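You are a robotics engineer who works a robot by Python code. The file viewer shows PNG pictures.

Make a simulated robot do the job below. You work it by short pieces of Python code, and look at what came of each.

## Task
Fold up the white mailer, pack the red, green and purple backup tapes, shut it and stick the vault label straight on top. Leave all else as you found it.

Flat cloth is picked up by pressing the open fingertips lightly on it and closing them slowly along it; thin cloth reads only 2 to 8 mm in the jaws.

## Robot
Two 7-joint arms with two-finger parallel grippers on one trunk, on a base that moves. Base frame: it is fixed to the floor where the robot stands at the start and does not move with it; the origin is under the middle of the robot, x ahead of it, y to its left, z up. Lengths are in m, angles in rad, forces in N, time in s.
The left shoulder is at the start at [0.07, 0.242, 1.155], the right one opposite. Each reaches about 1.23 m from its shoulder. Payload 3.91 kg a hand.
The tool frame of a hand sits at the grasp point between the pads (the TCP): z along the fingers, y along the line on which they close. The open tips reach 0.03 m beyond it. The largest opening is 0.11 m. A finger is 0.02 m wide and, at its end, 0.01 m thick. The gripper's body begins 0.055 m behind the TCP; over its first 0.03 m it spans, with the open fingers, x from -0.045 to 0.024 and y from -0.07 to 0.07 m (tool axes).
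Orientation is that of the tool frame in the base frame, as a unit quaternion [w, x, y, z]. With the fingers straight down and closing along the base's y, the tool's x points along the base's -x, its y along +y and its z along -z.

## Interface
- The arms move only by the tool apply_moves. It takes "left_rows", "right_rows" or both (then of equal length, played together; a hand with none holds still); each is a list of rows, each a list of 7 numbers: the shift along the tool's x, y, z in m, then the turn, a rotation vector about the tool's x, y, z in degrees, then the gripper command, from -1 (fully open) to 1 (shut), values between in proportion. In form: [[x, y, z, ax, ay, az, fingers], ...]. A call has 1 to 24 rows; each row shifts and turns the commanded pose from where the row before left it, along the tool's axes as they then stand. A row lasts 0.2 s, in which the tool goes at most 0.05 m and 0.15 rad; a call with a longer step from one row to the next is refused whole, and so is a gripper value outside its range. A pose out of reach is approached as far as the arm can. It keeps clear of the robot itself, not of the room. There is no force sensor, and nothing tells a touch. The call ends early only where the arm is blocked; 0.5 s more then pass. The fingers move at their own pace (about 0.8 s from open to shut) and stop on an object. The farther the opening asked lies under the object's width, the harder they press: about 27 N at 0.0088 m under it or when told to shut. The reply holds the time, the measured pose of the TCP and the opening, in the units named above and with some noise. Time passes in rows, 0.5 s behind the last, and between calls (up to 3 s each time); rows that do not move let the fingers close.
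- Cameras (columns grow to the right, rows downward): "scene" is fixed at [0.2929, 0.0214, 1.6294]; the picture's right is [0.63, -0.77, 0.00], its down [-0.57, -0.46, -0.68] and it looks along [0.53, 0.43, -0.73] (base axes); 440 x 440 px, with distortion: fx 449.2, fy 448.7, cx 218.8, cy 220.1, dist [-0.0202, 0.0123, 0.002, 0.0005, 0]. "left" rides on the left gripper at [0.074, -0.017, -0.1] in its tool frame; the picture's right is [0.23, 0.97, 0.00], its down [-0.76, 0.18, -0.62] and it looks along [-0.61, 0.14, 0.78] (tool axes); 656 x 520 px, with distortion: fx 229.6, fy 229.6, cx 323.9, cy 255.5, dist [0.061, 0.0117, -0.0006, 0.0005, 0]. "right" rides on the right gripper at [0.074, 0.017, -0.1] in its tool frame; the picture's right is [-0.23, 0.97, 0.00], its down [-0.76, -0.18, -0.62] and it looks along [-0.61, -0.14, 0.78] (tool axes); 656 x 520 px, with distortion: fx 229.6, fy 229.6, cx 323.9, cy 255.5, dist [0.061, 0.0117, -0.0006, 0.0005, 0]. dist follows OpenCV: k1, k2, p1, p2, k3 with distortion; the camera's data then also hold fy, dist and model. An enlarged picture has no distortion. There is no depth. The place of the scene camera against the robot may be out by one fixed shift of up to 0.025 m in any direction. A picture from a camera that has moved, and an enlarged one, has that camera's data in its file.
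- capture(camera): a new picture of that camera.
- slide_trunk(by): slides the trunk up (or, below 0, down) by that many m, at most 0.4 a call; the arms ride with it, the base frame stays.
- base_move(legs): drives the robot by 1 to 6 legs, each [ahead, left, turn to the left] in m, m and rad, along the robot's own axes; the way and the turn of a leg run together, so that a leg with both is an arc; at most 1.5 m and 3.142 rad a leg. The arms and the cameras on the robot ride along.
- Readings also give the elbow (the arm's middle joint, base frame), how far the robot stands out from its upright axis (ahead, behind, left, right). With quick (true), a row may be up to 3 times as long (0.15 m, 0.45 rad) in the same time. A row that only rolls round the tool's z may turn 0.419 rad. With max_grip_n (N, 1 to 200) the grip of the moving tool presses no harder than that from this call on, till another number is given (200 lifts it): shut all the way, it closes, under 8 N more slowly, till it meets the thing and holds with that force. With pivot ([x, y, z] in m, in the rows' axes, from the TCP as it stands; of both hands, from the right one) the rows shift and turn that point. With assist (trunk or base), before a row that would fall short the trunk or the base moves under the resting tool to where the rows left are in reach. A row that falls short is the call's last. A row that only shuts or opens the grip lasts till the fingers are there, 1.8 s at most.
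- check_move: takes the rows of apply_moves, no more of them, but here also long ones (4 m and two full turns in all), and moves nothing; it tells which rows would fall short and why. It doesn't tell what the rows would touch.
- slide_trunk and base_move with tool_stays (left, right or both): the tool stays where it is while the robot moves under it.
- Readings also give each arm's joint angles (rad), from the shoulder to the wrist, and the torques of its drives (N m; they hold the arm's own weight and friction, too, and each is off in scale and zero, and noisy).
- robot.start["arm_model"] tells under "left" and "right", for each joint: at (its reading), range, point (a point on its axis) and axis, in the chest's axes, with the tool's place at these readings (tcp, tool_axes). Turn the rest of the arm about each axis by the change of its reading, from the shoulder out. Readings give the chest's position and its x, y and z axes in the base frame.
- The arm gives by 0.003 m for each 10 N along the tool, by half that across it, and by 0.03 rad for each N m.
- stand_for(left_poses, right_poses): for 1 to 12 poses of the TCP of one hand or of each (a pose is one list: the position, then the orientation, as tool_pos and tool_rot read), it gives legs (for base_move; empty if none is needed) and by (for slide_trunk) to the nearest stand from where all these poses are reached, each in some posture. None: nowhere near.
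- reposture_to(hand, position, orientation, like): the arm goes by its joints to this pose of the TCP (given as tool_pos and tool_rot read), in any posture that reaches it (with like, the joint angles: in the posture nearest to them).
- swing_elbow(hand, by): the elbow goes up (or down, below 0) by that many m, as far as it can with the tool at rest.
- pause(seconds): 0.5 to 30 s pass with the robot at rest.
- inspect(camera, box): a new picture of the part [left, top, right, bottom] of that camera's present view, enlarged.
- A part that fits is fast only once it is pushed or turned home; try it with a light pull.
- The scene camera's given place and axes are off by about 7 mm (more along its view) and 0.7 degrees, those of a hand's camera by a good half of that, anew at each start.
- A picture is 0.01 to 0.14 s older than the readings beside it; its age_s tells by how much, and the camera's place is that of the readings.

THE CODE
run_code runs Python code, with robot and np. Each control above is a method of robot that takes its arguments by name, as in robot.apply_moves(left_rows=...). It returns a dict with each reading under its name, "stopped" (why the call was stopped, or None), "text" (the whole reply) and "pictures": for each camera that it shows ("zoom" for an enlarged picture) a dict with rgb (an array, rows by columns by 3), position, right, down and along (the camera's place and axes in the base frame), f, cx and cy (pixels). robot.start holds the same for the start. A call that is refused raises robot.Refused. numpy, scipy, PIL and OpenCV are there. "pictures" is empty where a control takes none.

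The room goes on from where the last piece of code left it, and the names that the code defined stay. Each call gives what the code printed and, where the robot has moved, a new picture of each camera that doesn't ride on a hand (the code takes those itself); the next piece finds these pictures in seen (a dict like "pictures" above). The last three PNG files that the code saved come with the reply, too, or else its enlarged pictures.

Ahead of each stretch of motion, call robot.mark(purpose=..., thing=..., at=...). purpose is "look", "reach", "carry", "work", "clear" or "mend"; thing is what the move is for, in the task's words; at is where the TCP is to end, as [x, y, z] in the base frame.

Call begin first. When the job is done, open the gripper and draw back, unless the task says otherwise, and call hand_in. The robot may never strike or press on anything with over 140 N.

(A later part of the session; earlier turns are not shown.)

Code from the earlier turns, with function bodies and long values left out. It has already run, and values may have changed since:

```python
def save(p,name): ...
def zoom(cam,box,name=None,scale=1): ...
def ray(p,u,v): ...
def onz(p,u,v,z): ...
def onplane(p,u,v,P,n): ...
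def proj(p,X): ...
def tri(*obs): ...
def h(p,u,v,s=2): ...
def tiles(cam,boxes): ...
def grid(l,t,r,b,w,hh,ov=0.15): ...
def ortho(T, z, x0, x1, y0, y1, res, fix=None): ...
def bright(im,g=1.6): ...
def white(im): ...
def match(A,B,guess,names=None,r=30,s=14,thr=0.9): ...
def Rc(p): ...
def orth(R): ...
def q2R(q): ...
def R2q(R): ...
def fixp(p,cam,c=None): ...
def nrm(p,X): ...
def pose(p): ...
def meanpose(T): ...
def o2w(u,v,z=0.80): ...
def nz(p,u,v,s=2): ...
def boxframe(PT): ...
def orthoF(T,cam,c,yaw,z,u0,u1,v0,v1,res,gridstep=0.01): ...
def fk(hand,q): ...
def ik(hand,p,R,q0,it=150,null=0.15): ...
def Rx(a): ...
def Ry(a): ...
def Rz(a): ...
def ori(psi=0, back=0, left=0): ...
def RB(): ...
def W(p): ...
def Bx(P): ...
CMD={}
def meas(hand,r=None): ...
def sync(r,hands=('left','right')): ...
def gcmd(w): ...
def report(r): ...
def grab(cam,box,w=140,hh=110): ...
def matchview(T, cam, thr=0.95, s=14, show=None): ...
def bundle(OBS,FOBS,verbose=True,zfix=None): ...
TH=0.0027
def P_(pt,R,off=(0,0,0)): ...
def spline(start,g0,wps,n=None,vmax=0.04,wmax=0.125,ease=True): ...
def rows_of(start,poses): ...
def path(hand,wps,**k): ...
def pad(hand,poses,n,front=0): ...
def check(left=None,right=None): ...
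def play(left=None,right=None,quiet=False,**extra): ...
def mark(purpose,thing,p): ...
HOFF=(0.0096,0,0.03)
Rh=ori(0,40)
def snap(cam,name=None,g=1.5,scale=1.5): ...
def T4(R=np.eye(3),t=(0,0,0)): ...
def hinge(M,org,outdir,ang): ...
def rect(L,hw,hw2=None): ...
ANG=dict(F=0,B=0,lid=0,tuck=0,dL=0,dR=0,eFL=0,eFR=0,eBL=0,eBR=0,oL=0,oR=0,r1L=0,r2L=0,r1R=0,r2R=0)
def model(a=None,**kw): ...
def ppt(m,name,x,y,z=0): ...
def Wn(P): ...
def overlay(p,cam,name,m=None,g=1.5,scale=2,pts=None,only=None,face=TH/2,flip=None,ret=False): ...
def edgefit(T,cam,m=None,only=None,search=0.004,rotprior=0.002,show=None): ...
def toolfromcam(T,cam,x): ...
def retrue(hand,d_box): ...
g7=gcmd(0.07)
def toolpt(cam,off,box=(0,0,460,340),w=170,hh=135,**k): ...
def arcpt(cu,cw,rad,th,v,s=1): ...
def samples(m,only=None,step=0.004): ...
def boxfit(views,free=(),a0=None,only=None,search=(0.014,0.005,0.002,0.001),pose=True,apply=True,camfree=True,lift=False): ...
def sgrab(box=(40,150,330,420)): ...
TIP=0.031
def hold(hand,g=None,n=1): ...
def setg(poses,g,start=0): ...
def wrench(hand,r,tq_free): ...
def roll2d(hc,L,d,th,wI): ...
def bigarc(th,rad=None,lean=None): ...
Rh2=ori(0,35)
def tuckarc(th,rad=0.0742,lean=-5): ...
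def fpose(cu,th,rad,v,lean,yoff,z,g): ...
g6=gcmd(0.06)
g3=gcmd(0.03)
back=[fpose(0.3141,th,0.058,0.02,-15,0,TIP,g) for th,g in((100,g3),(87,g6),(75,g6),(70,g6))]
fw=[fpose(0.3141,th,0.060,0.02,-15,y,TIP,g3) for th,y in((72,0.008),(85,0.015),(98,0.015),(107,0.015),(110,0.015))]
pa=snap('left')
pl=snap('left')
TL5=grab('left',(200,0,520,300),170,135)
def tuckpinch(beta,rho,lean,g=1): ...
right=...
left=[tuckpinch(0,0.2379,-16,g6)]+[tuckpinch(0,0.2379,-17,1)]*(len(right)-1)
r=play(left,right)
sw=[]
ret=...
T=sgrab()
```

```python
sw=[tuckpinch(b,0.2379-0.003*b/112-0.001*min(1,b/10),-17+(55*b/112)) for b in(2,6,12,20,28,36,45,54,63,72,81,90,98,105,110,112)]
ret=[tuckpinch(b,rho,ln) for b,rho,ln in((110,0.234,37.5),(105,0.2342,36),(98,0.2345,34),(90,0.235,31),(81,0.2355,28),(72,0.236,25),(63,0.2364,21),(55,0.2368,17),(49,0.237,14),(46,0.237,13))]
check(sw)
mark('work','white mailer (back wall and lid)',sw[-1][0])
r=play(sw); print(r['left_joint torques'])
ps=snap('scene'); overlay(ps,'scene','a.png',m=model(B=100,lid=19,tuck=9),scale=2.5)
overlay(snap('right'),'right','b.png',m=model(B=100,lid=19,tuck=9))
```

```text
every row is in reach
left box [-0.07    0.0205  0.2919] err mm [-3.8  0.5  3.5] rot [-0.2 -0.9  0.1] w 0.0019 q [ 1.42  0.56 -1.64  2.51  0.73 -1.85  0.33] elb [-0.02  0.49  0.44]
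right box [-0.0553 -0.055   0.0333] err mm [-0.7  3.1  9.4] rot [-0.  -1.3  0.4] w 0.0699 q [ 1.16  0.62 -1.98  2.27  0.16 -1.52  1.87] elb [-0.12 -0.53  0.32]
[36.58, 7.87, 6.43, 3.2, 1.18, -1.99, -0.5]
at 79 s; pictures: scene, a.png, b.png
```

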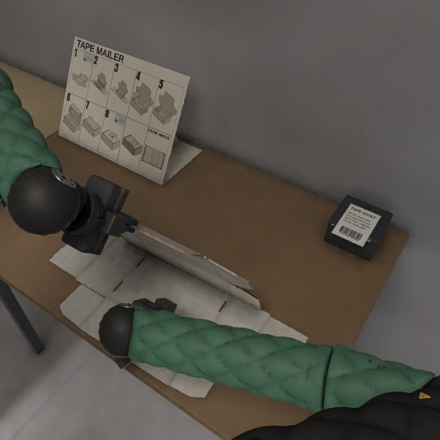

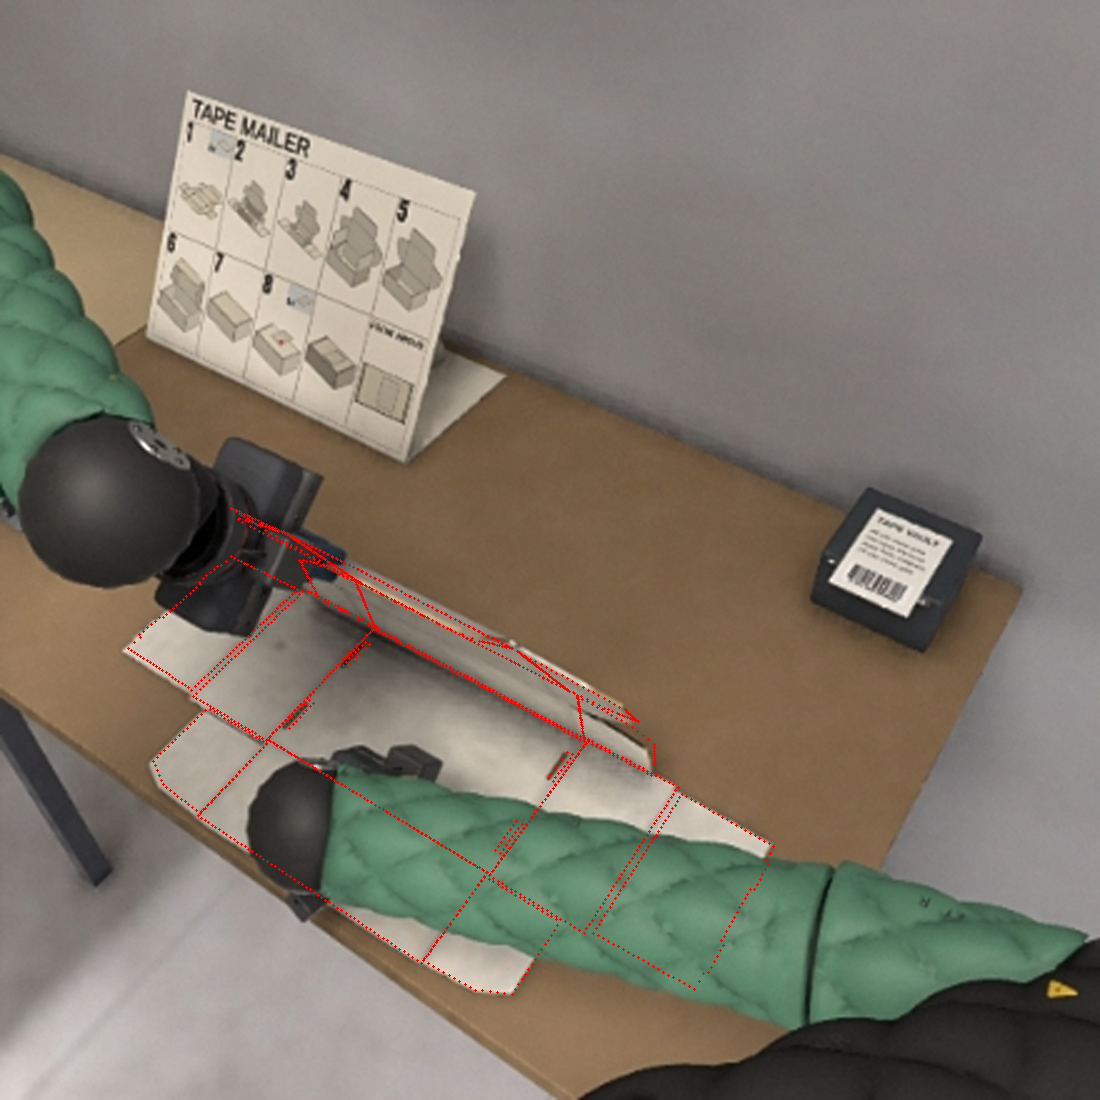

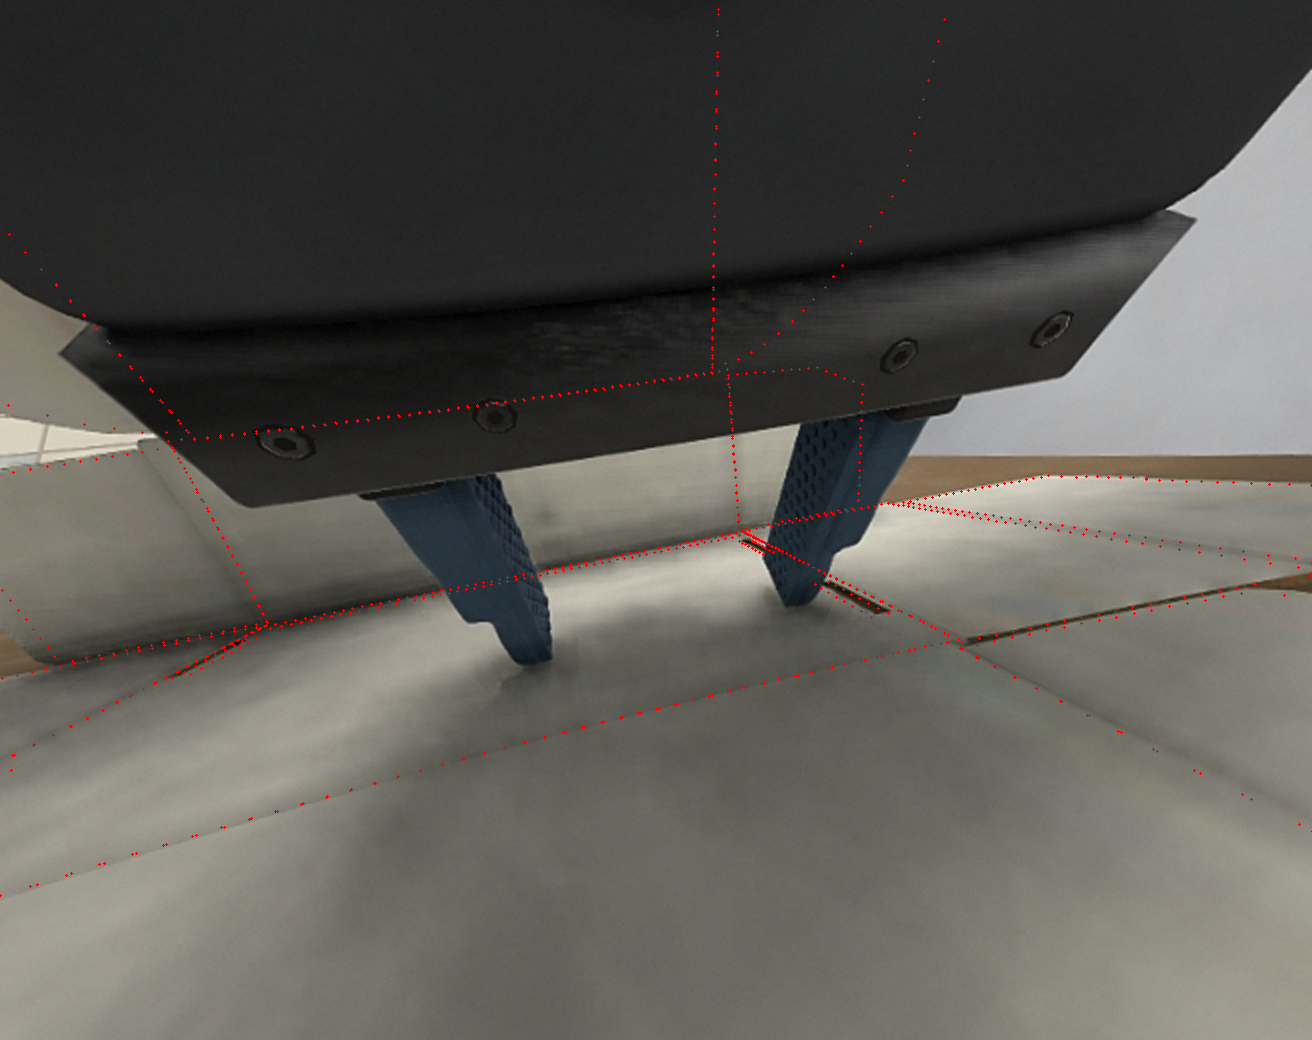

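```python
ret=[tuckpinch(b,rho,ln) for b,rho,ln in((110,0.2345,37.5),(105,0.235,36),(98,0.2355,33.5),(90,0.236,30),(81,0.2365,26),(72,0.237,22),(63,0.237,17),(55,0.237,13),(50,0.237,10),(48,0.237,9))]
p,R,_=ret[-1]
ret+=[(p,R,g6),(p,R,g6),(p-R[:,2]*0.012,R,g6),(p-R[:,2]*0.036,R,g6)]
mark('clear','white mailer (tuck flap)',ret[-1][0])
r=play(ret)
T=sgrab((60,100,340,400))
for b0 in(40,48): boxfit([('scene',T)],free=('B','lid','tuck'),a0=dict(ANG,B=b0,lid=0,tuck=50),search=(0.015,0.006,0.002,0.001),apply=(b0==48))
ps=snap('scene'); overlay(ps,'scene','a.png',scale=2.5)
overlay(snap('left'),'left','b.png')
```

```text
left box [0.2123 0.0205 0.3003] err mm [-2.9  0.5 -0.6] rot [-0.  -0.1  0. ] w 0.0601 q [ 1.45  0.54 -1.46  1.77  1.32 -1.59 -0.32] elb [-0.02  0.48  0.47]
right box [-0.0553 -0.055   0.0333] err mm [-0.7  3.1  9.4] rot [ 0.1 -1.3  0.5] w 0.0699 q [ 1.16  0.63 -1.98  2.28  0.16 -1.52  1.87] elb [-0.12 -0.54  0.32]
shift mm [-2.3  1. ] yaw 0.37 {'B': np.float64(36.9), 'lid': np.float64(-0.3), 'tuck': np.float64(50.4)} cams [ 0. -0. -0.] med 0.23 {'B': 5, 'F': 40, 'base': 5, 'dL': 41, 'dR': 57, 'eBL': 52, 'eBR': 52, 'eFL': 46, 'eFR': 27, 'iL': 55, 'iR': 23, 'lid': 7, 'oL': 45, 'oR': 22, 'rL': 2, 'rR': 1, 'sL-1': 18, 'sL1': 18, 'sR1': 18, 'tuck': 69}
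shift mm [-2.3  1. ] yaw 0.37 {'B': np.float64(36.9), 'lid': np.float64(-0.3), 'tuck': np.float64(-2109.6)} cams [ 0. -0. -0.] med 0.23 {'B': 5, 'F': 40, 'base': 5, 'dL': 41, 'dR': 57, 'eBL': 52, 'eBR': 52, 'eFL': 46, 'eFR': 27, 'iL': 55, 'iR': 23, 'lid': 7, 'oL': 45, 'oR': 22, 'rL': 2, 'rR': 1, 'sL-1': 18, 'sL1': 18, 'sR1': 18, 'tuck': 69}
at 83 s; pictures: scene, a.png, b.png
```

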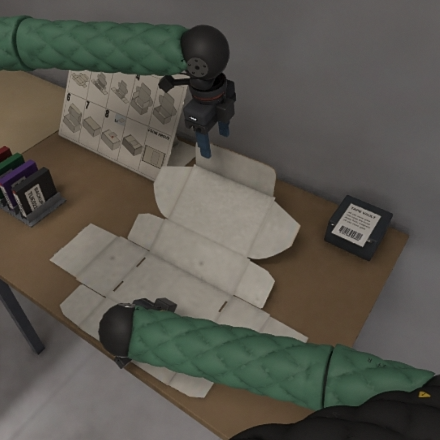

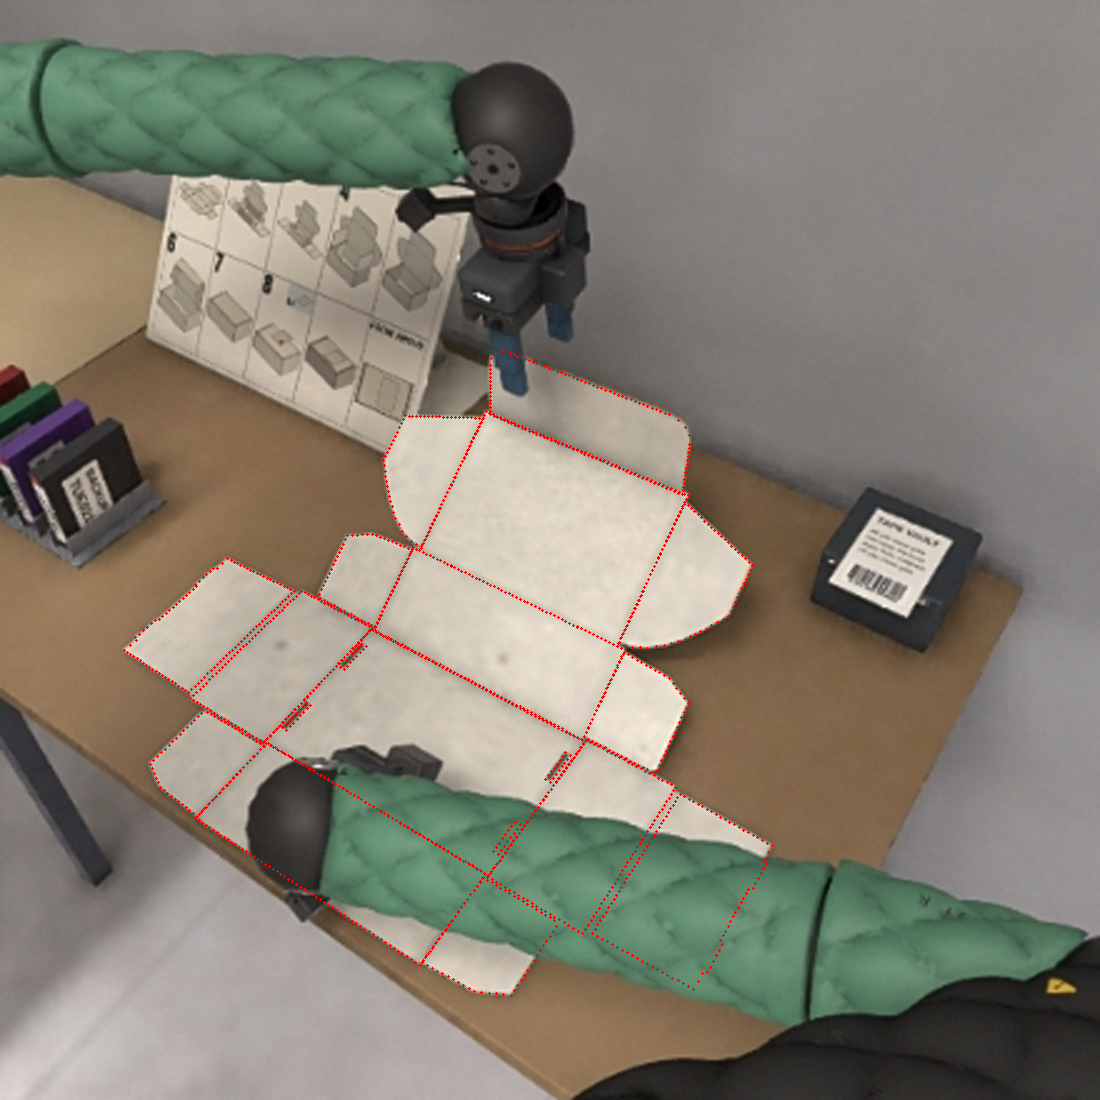

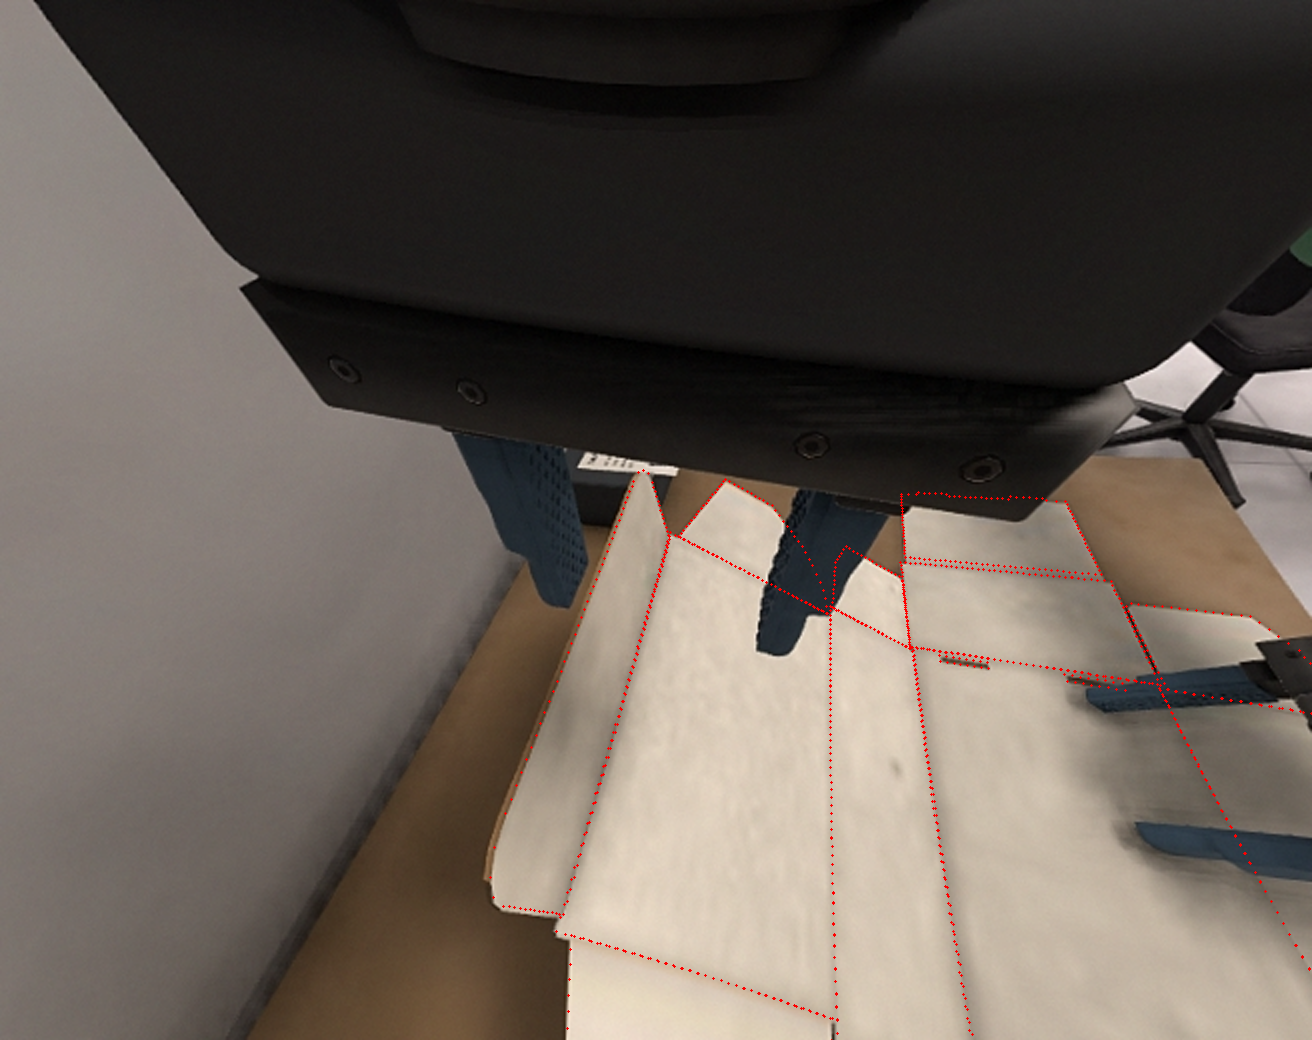

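```python
ANG.update(B=37,lid=0,tuck=50)
KN=np.array((0,-0.061,0.027)); R0=ori(-90,0); VV=0.03
def kn(u,w,R=R0,v=VV): return (*P_((u,v,w),R,KN),-1)
def wallpt(th,r_=0.072,off=0.0054,cu=0.0762,s=1):
    t=np.radians(th); return cu+s*(r_*np.cos(t)+off*np.sin(t)), TH/2+r_*np.sin(t)-off*np.cos(t)
def cpt(b): t=np.radians(b); return 0.0762+0.238*np.cos(t)+0.007, 0.238*np.sin(t)-0.022
wps=[kn(0.275,0.255,ori(-90,5)),kn(0.292,0.21),kn(0.288,0.135),kn(*cpt(40)),kn(*cpt(50)),kn(*cpt(62)),kn(*cpt(75)),kn(*cpt(86)),kn(*wallpt(94,0.195)),kn(*wallpt(97,0.15)),kn(*wallpt(99,0.11)),kn(*wallpt(103,0.078)),kn(*wallpt(118)),kn(*wallpt(135))]
left=setg(path('left',wps,vmax=0.036),-1); print(len(left))
check(left)
mark('work','white mailer (back wall)',left[-1][0])
r=play(left); print(r['left_joint torques'])
ps=snap('scene'); overlay(ps,'scene','a.png',m=model(B=135,lid=-10,tuck=50),scale=2.5)
overlay(snap('left'),'left','b.png',m=model(B=135,lid=-10,tuck=50))
```

```text
22
every row is in reach
left box [0.0909 0.0327 0.0827] err mm [ 0.8  2.7 -0.4] rot [-0.2 -0.3  0.2] w 0.1082 q [ 1.21  0.6  -1.6   1.89  1.2  -1.45 -0.2 ] elb [-0.05  0.51  0.35]
right box [-0.0537 -0.0556  0.0333] err mm [-0.9  3.1  9.4] rot [ 0.1 -1.2  0.4] w 0.07 q [ 1.16  0.62 -1.98  2.27  0.16 -1.52  1.87] elb [-0.12 -0.54  0.32]
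[39.2, 5.59, 8.62, 10.26, 1.9, -1.16, -0.41]
at 88 s; pictures: scene, a.png, b.png
```

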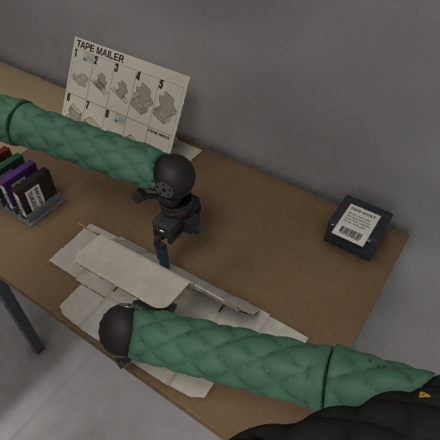

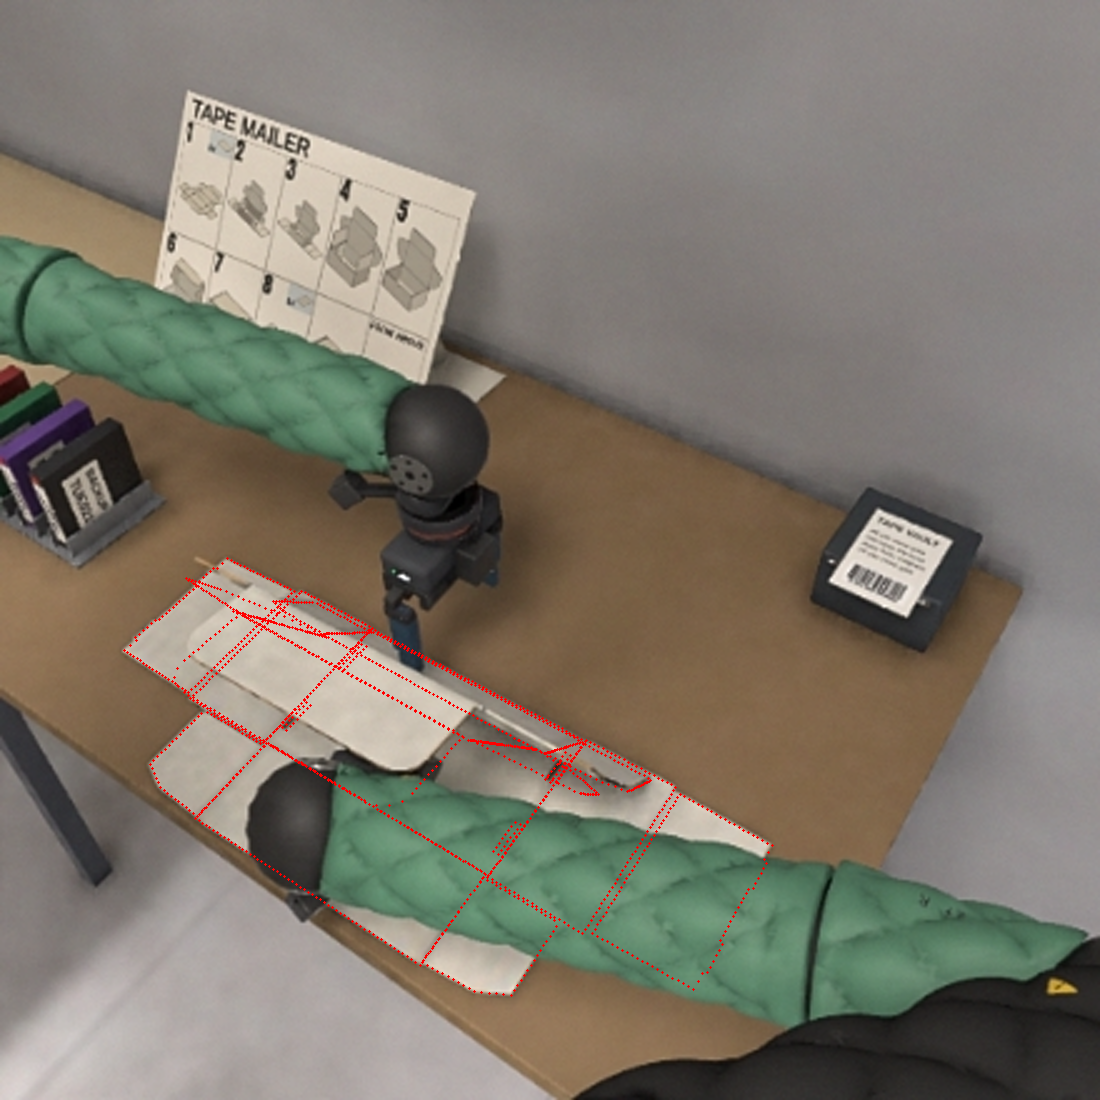

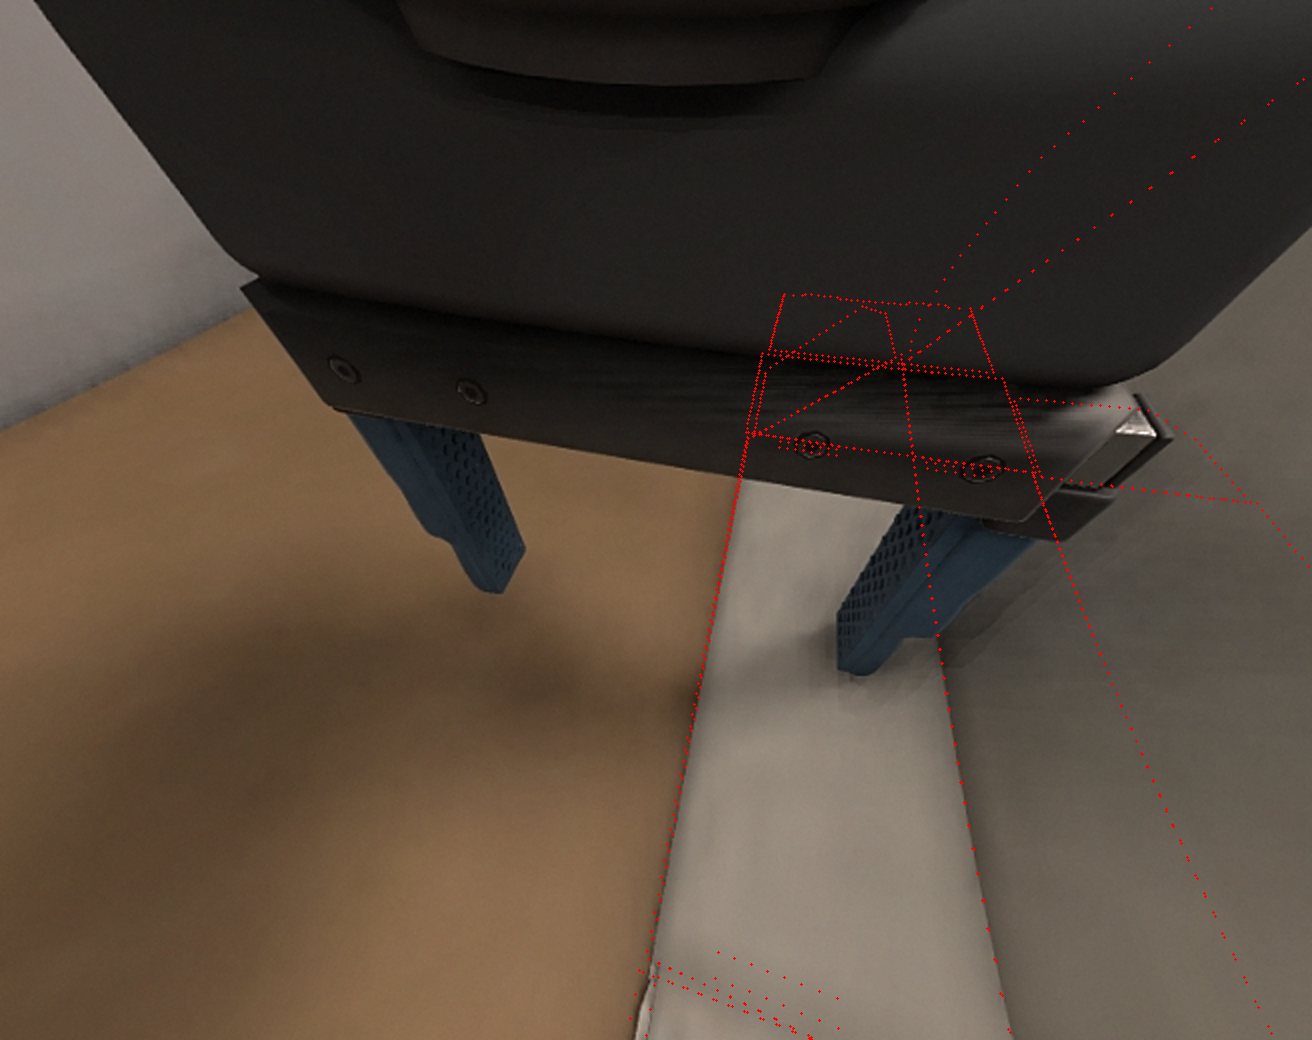

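```python
r=play([kn(*wallpt(t)) for t in(140,148,156)]); print(r['left_joint torques'])
e=meas('left')[0]-CMD['left'][0]
if e[2]<0.005:
    r=play([kn(*wallpt(t)) for t in(161,168,173)]); print(r['left_joint torques'])
ps=snap('scene'); overlay(ps,'scene','a.png',m=model(B=173,lid=-55,tuck=40),scale=2.5)
overlay(snap('left'),'left','b.png',m=model(B=173,lid=-55,tuck=40))
overlay(snap('right'),'right','c.png',m=model(B=173,lid=-55,tuck=40))
```

```text
left box [0.0784 0.033  0.0701] err mm [4.8 3.  7.5] rot [0.  0.5 0.3] w 0.1068 q [ 1.19  0.6  -1.6   1.9   1.19 -1.45 -0.18] elb [-0.06  0.51  0.34]
right box [-0.0553 -0.0568  0.0321] err mm [-2.6  1.9  8.2] rot [ 0.1 -1.   0.9] w 0.0703 q [ 1.16  0.63 -1.98  2.28  0.16 -1.51  1.86] elb [-0.12 -0.54  0.32]
[28.15, 1.95, 0.63, 11.97, 3.17, -0.71, -0.4]
at 91 s; pictures: scene, a.png, b.png, c.png
```

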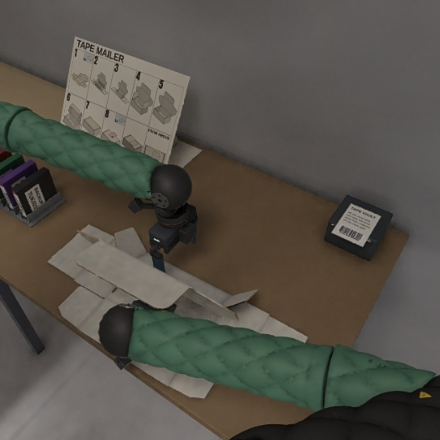

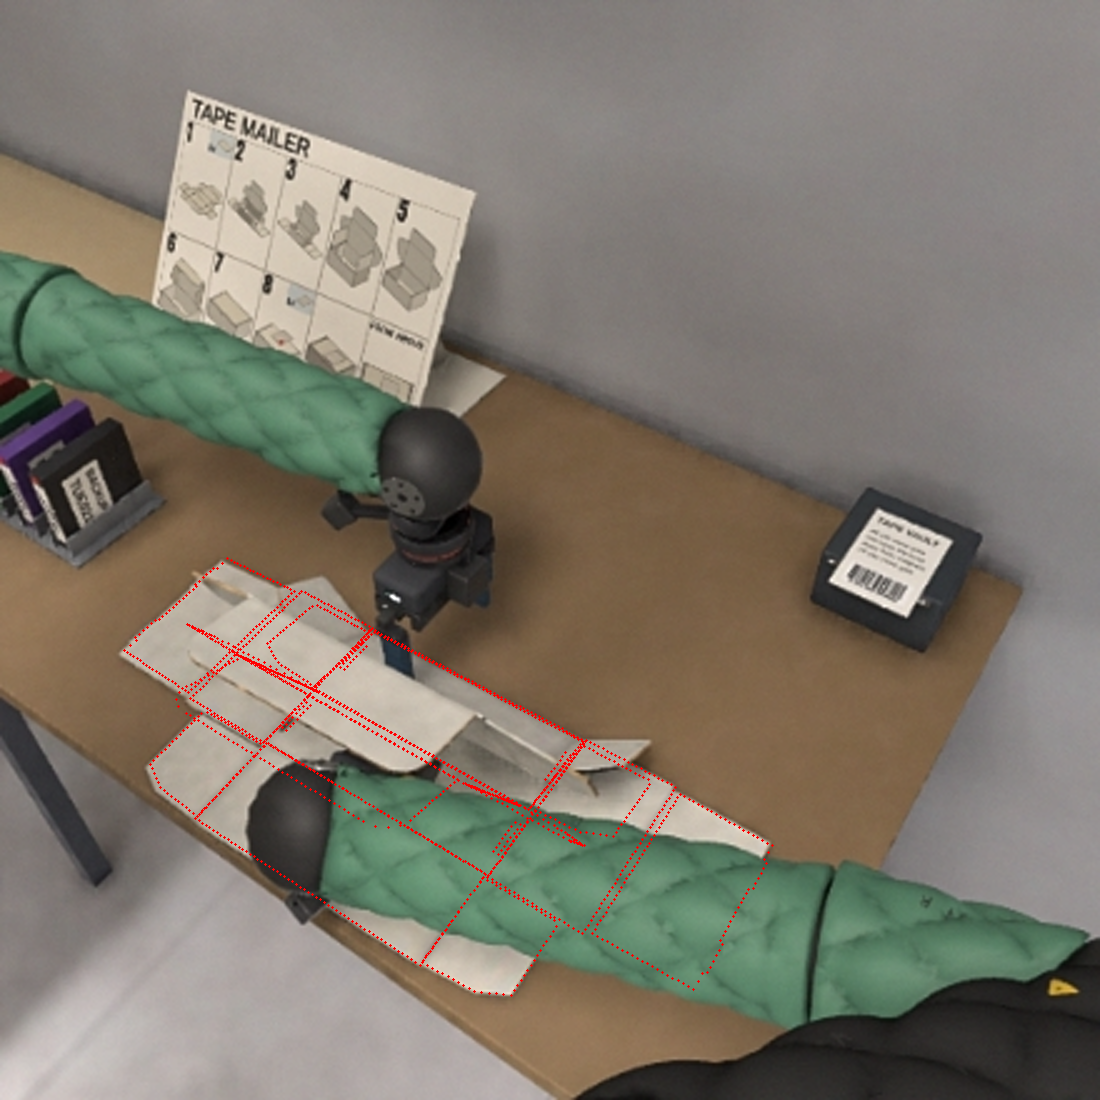

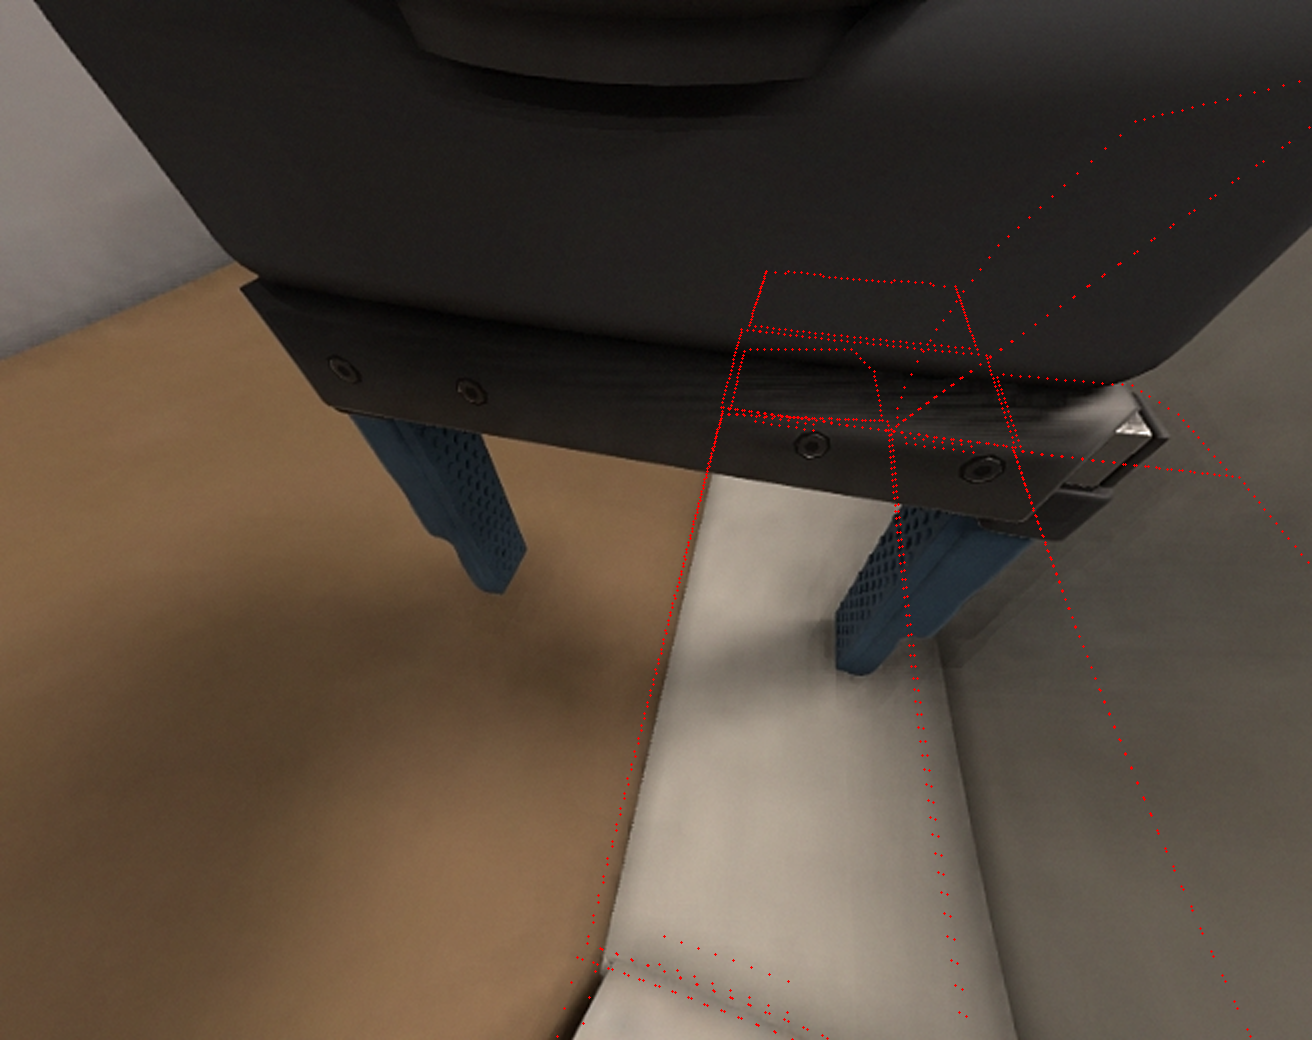

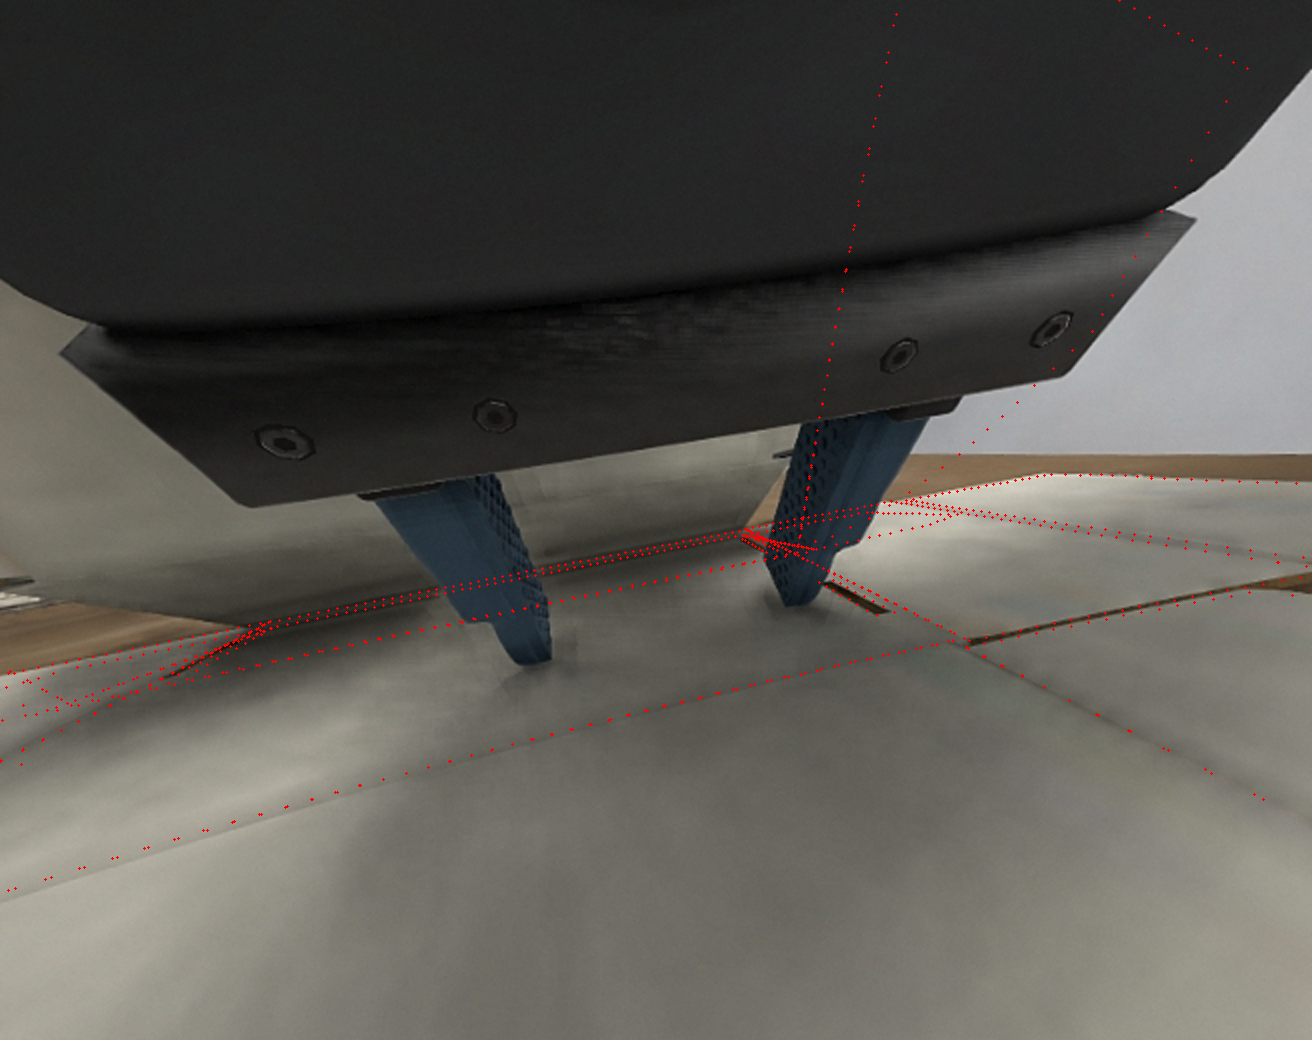

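```python
print(r['right_joint torques'])
z=zoom('scene',[205,270,279,344]); overlay(z,'scene','a.png',only=[],g=1.8)
z=zoom('scene',[65,205,165,305]); overlay(z,'scene','b.png',only=[],g=1.8)
p,R=meas('left'); c=Bx(p+R@KN); print('angle',np.degrees(np.arctan2(c[2]-TH/2,c[0]-0.0762))+4.3)
r=play([kn(*wallpt(149))]); print(r['left_joint torques'],r['right_joint torques'])
p,R=meas('left'); c=Bx(p+R@KN); print('angle',np.degrees(np.arctan2(c[2]-TH/2,c[0]-0.0762))+4.3)
for i in range(2):
    r=robot.pause(seconds=6); print(r['clock'],r['left_joint torques'],r['left_width'],Bx(r['left_tool_pos']))
report(r)
z=zoom('scene',[205,270,279,344]); overlay(z,'scene','c.png',only=[],g=1.8)
```

```text
[22.14, 2.08, 1.04, -1.57, 4.0, 0.87, 0.72]
angle 148.69255335690548
left box [0.078  0.0317 0.0716] err mm [-0.2  1.7  1.5] rot [-0.1 -0.1  0. ] w 0.1084 q [ 1.19  0.6  -1.6   1.91  1.18 -1.44 -0.18] elb [-0.05  0.51  0.34]
right box [-0.0553 -0.0568  0.0321] err mm [-2.6  1.9  8.2] rot [-0.  -0.9  0.8] w 0.0703 q [ 1.16  0.63 -1.98  2.28  0.16 -1.51  1.86] elb [-0.12 -0.54  0.32]
[40.01, 4.9, 9.09, 10.26, 1.83, -0.95, -0.24] [24.46, 4.18, 0.59, -4.71, 3.75, 0.99, 0.87]
angle 148.16159698429198
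98.3 [39.31, 4.89, 8.92, 9.69, 1.83, -0.97, -0.38] 0.1085 [0.0781 0.0318 0.0719]
104.3 [39.64, 4.73, 8.64, 9.72, 1.76, -0.89, -0.27] 0.1085 [0.078  0.0318 0.072 ]
left box [0.078  0.0318 0.072 ] err mm [-0.3  1.8  1.9] rot [0. 0. 0.] w 0.1085 q [ 1.19  0.6  -1.6   1.91  1.18 -1.44 -0.18] elb [-0.06  0.51  0.34]
right box [-0.0555 -0.0567  0.0321] err mm [-2.8  2.   8.2] rot [-0.  -0.9  0.7] w 0.0703 q [ 1.16  0.63 -1.98  2.28  0.16 -1.51  1.86] elb [-0.12 -0.53  0.32]
at 104 s; pictures: scene, a.png, b.png, c.png
```

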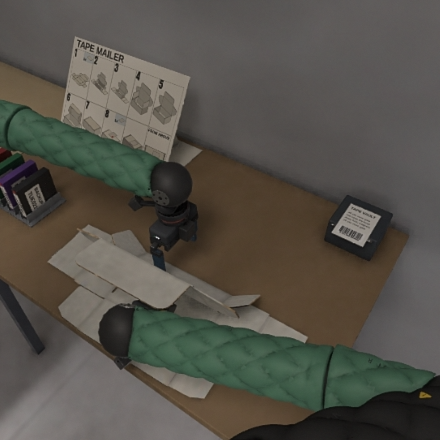

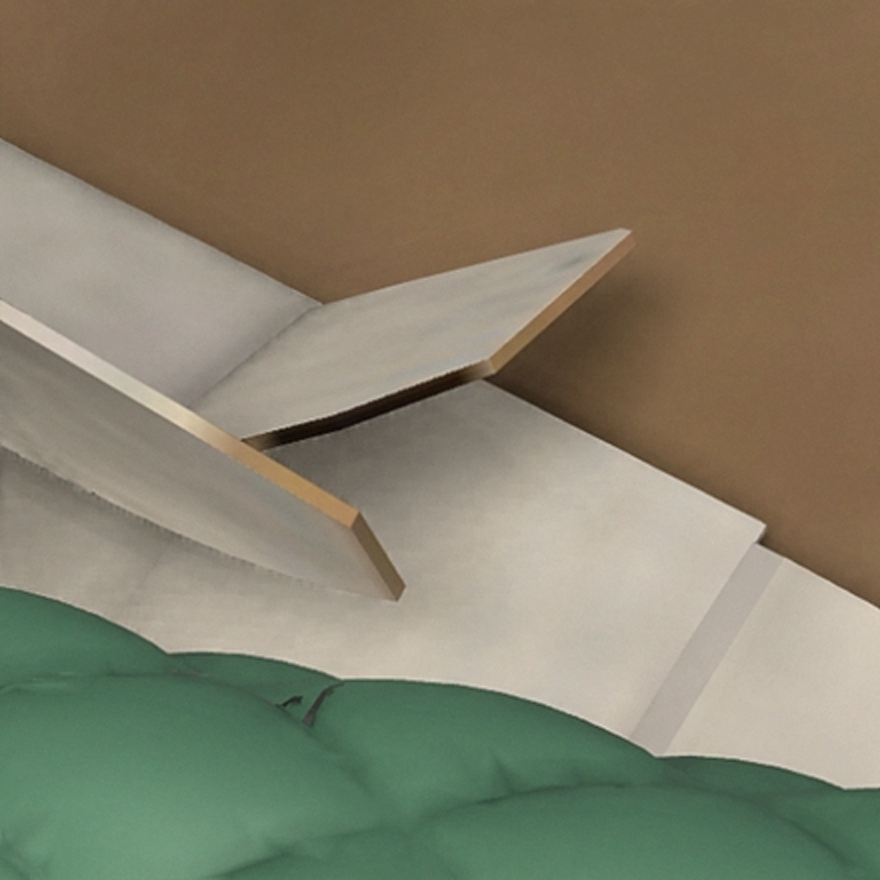

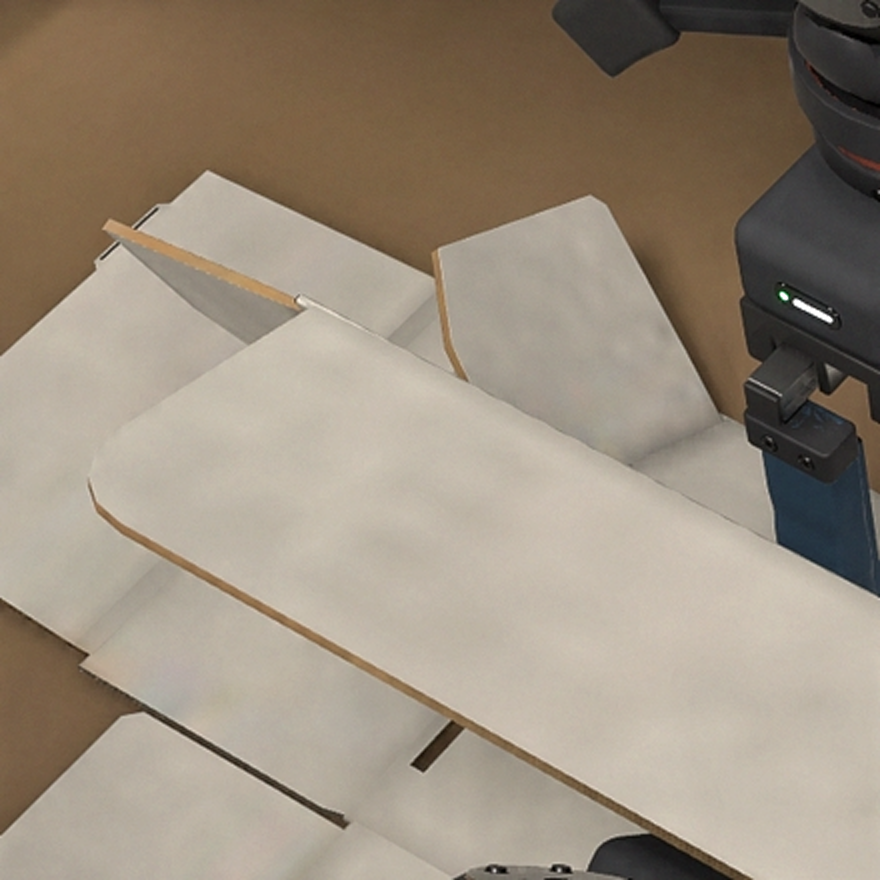

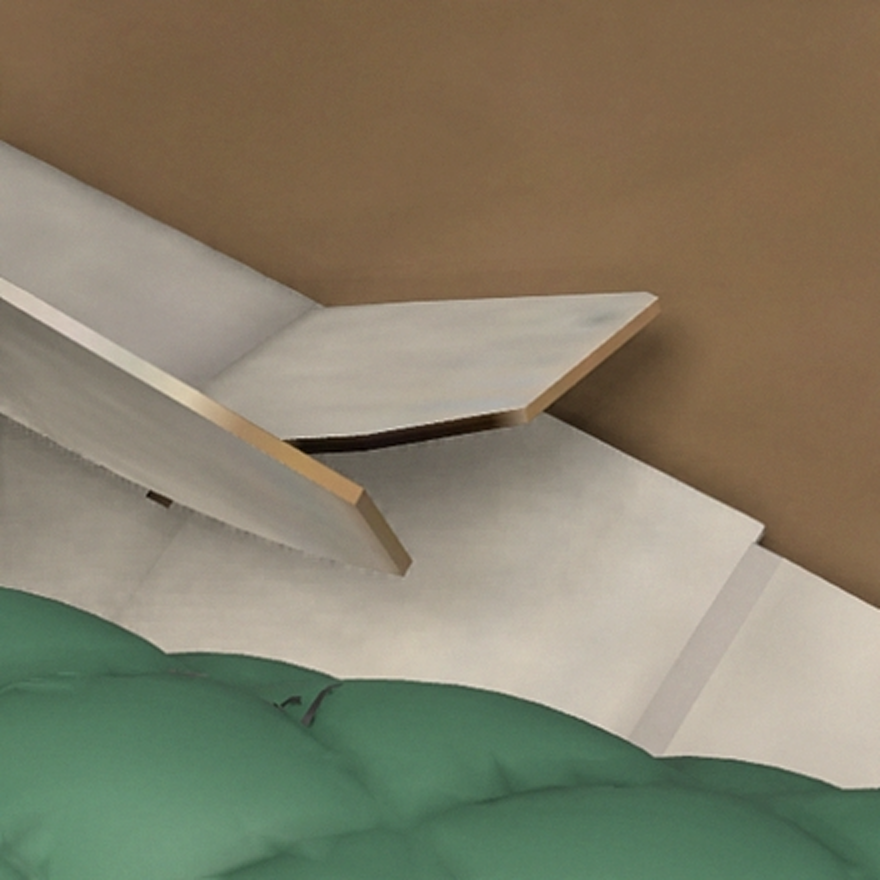

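```python
wps=[kn(*wallpt(135)),kn(*wallpt(118)),kn(*wallpt(100,0.075)),kn(0.125,0.085,ori(-90,-4)),kn(0.175,0.12,ori(-90,-5)),kn(0.205,0.18,ori(-90,-5),0.04)]
left=setg(path('left',wps,vmax=0.028),-1); print(len(left))
mark('clear','white mailer (back wall)',left[-1][0])
r=play(left)
T=sgrab((60,100,340,400))
for b0,l0 in((75,-8),(85,-10)): boxfit([('scene',T)],free=('B','lid','tuck','eBL','eBR'),a0=dict(ANG,B=b0,lid=l0,tuck=50,eBL=-5,eBR=-5),search=(0.015,0.006,0.002,0.001),apply=False)
ps=snap('scene'); overlay(ps,'scene','a.png',m=model(B=80,lid=-10),scale=2.5)
overlay(snap('right'),'right','c.png',m=model(B=80,lid=-10))
```

```text
11
left box [0.2675 0.0399 0.2025] err mm [-0.6 -0.1  0.9] rot [ 0.1 -0.1 -0.1] w 0.1101 q [ 1.36  0.48 -1.48  1.5   1.45 -1.59 -0.52] elb [-0.01  0.46  0.42]
right box [-0.0555 -0.0567  0.0321] err mm [-2.8  2.   8.2] rot [-0.  -0.9  0.7] w 0.0703 q [ 1.16  0.63 -1.98  2.28  0.16 -1.52  1.86] elb [-0.12 -0.53  0.32]
shift mm [-2.9  0.9] yaw 0.72 {'B': np.float64(76.1), 'lid': np.float64(-14.9), 'tuck': np.float64(51.2), 'eBL': np.float64(-16.4), 'eBR': np.float64(-16.2)} cams [ 0. -0. -0.] med 0.27 {'B': 4, 'F': 42, 'base': 1, 'dL': 39, 'dR': 57, 'eBL': 52, 'eBR': 52, 'eFL': 43, 'eFR': 27, 'iL': 53, 'iR': 24, 'lid': 10, 'oL': 45, 'oR': 22, 'rL': 2, 'rR': 1, 'sL-1': 18, 'sL1': 18, 'sR1': 18, 'tuck': 22}
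shift mm [-2.9  0.9] yaw 0.72 {'B': np.float64(76.1), 'lid': np.float64(-14.7), 'tuck': np.float64(90.1), 'eBL': np.float64(-16.4), 'eBR': np.float64(-16.2)} cams [ 0. -0. -0.] med 0.27 {'B': 4, 'F': 42, 'base': 1, 'dL': 39, 'dR': 57, 'eBL': 52, 'eBR': 52, 'eFL': 43, 'eFR': 27, 'iL': 53, 'iR': 24, 'lid': 11, 'oL': 45, 'oR': 22, 'rL': 2, 'rR': 1, 'sL-1': 18, 'sL1': 18, 'sR1': 18, 'tuck': 7}
at 107 s; pictures: scene, a.png, c.png
```

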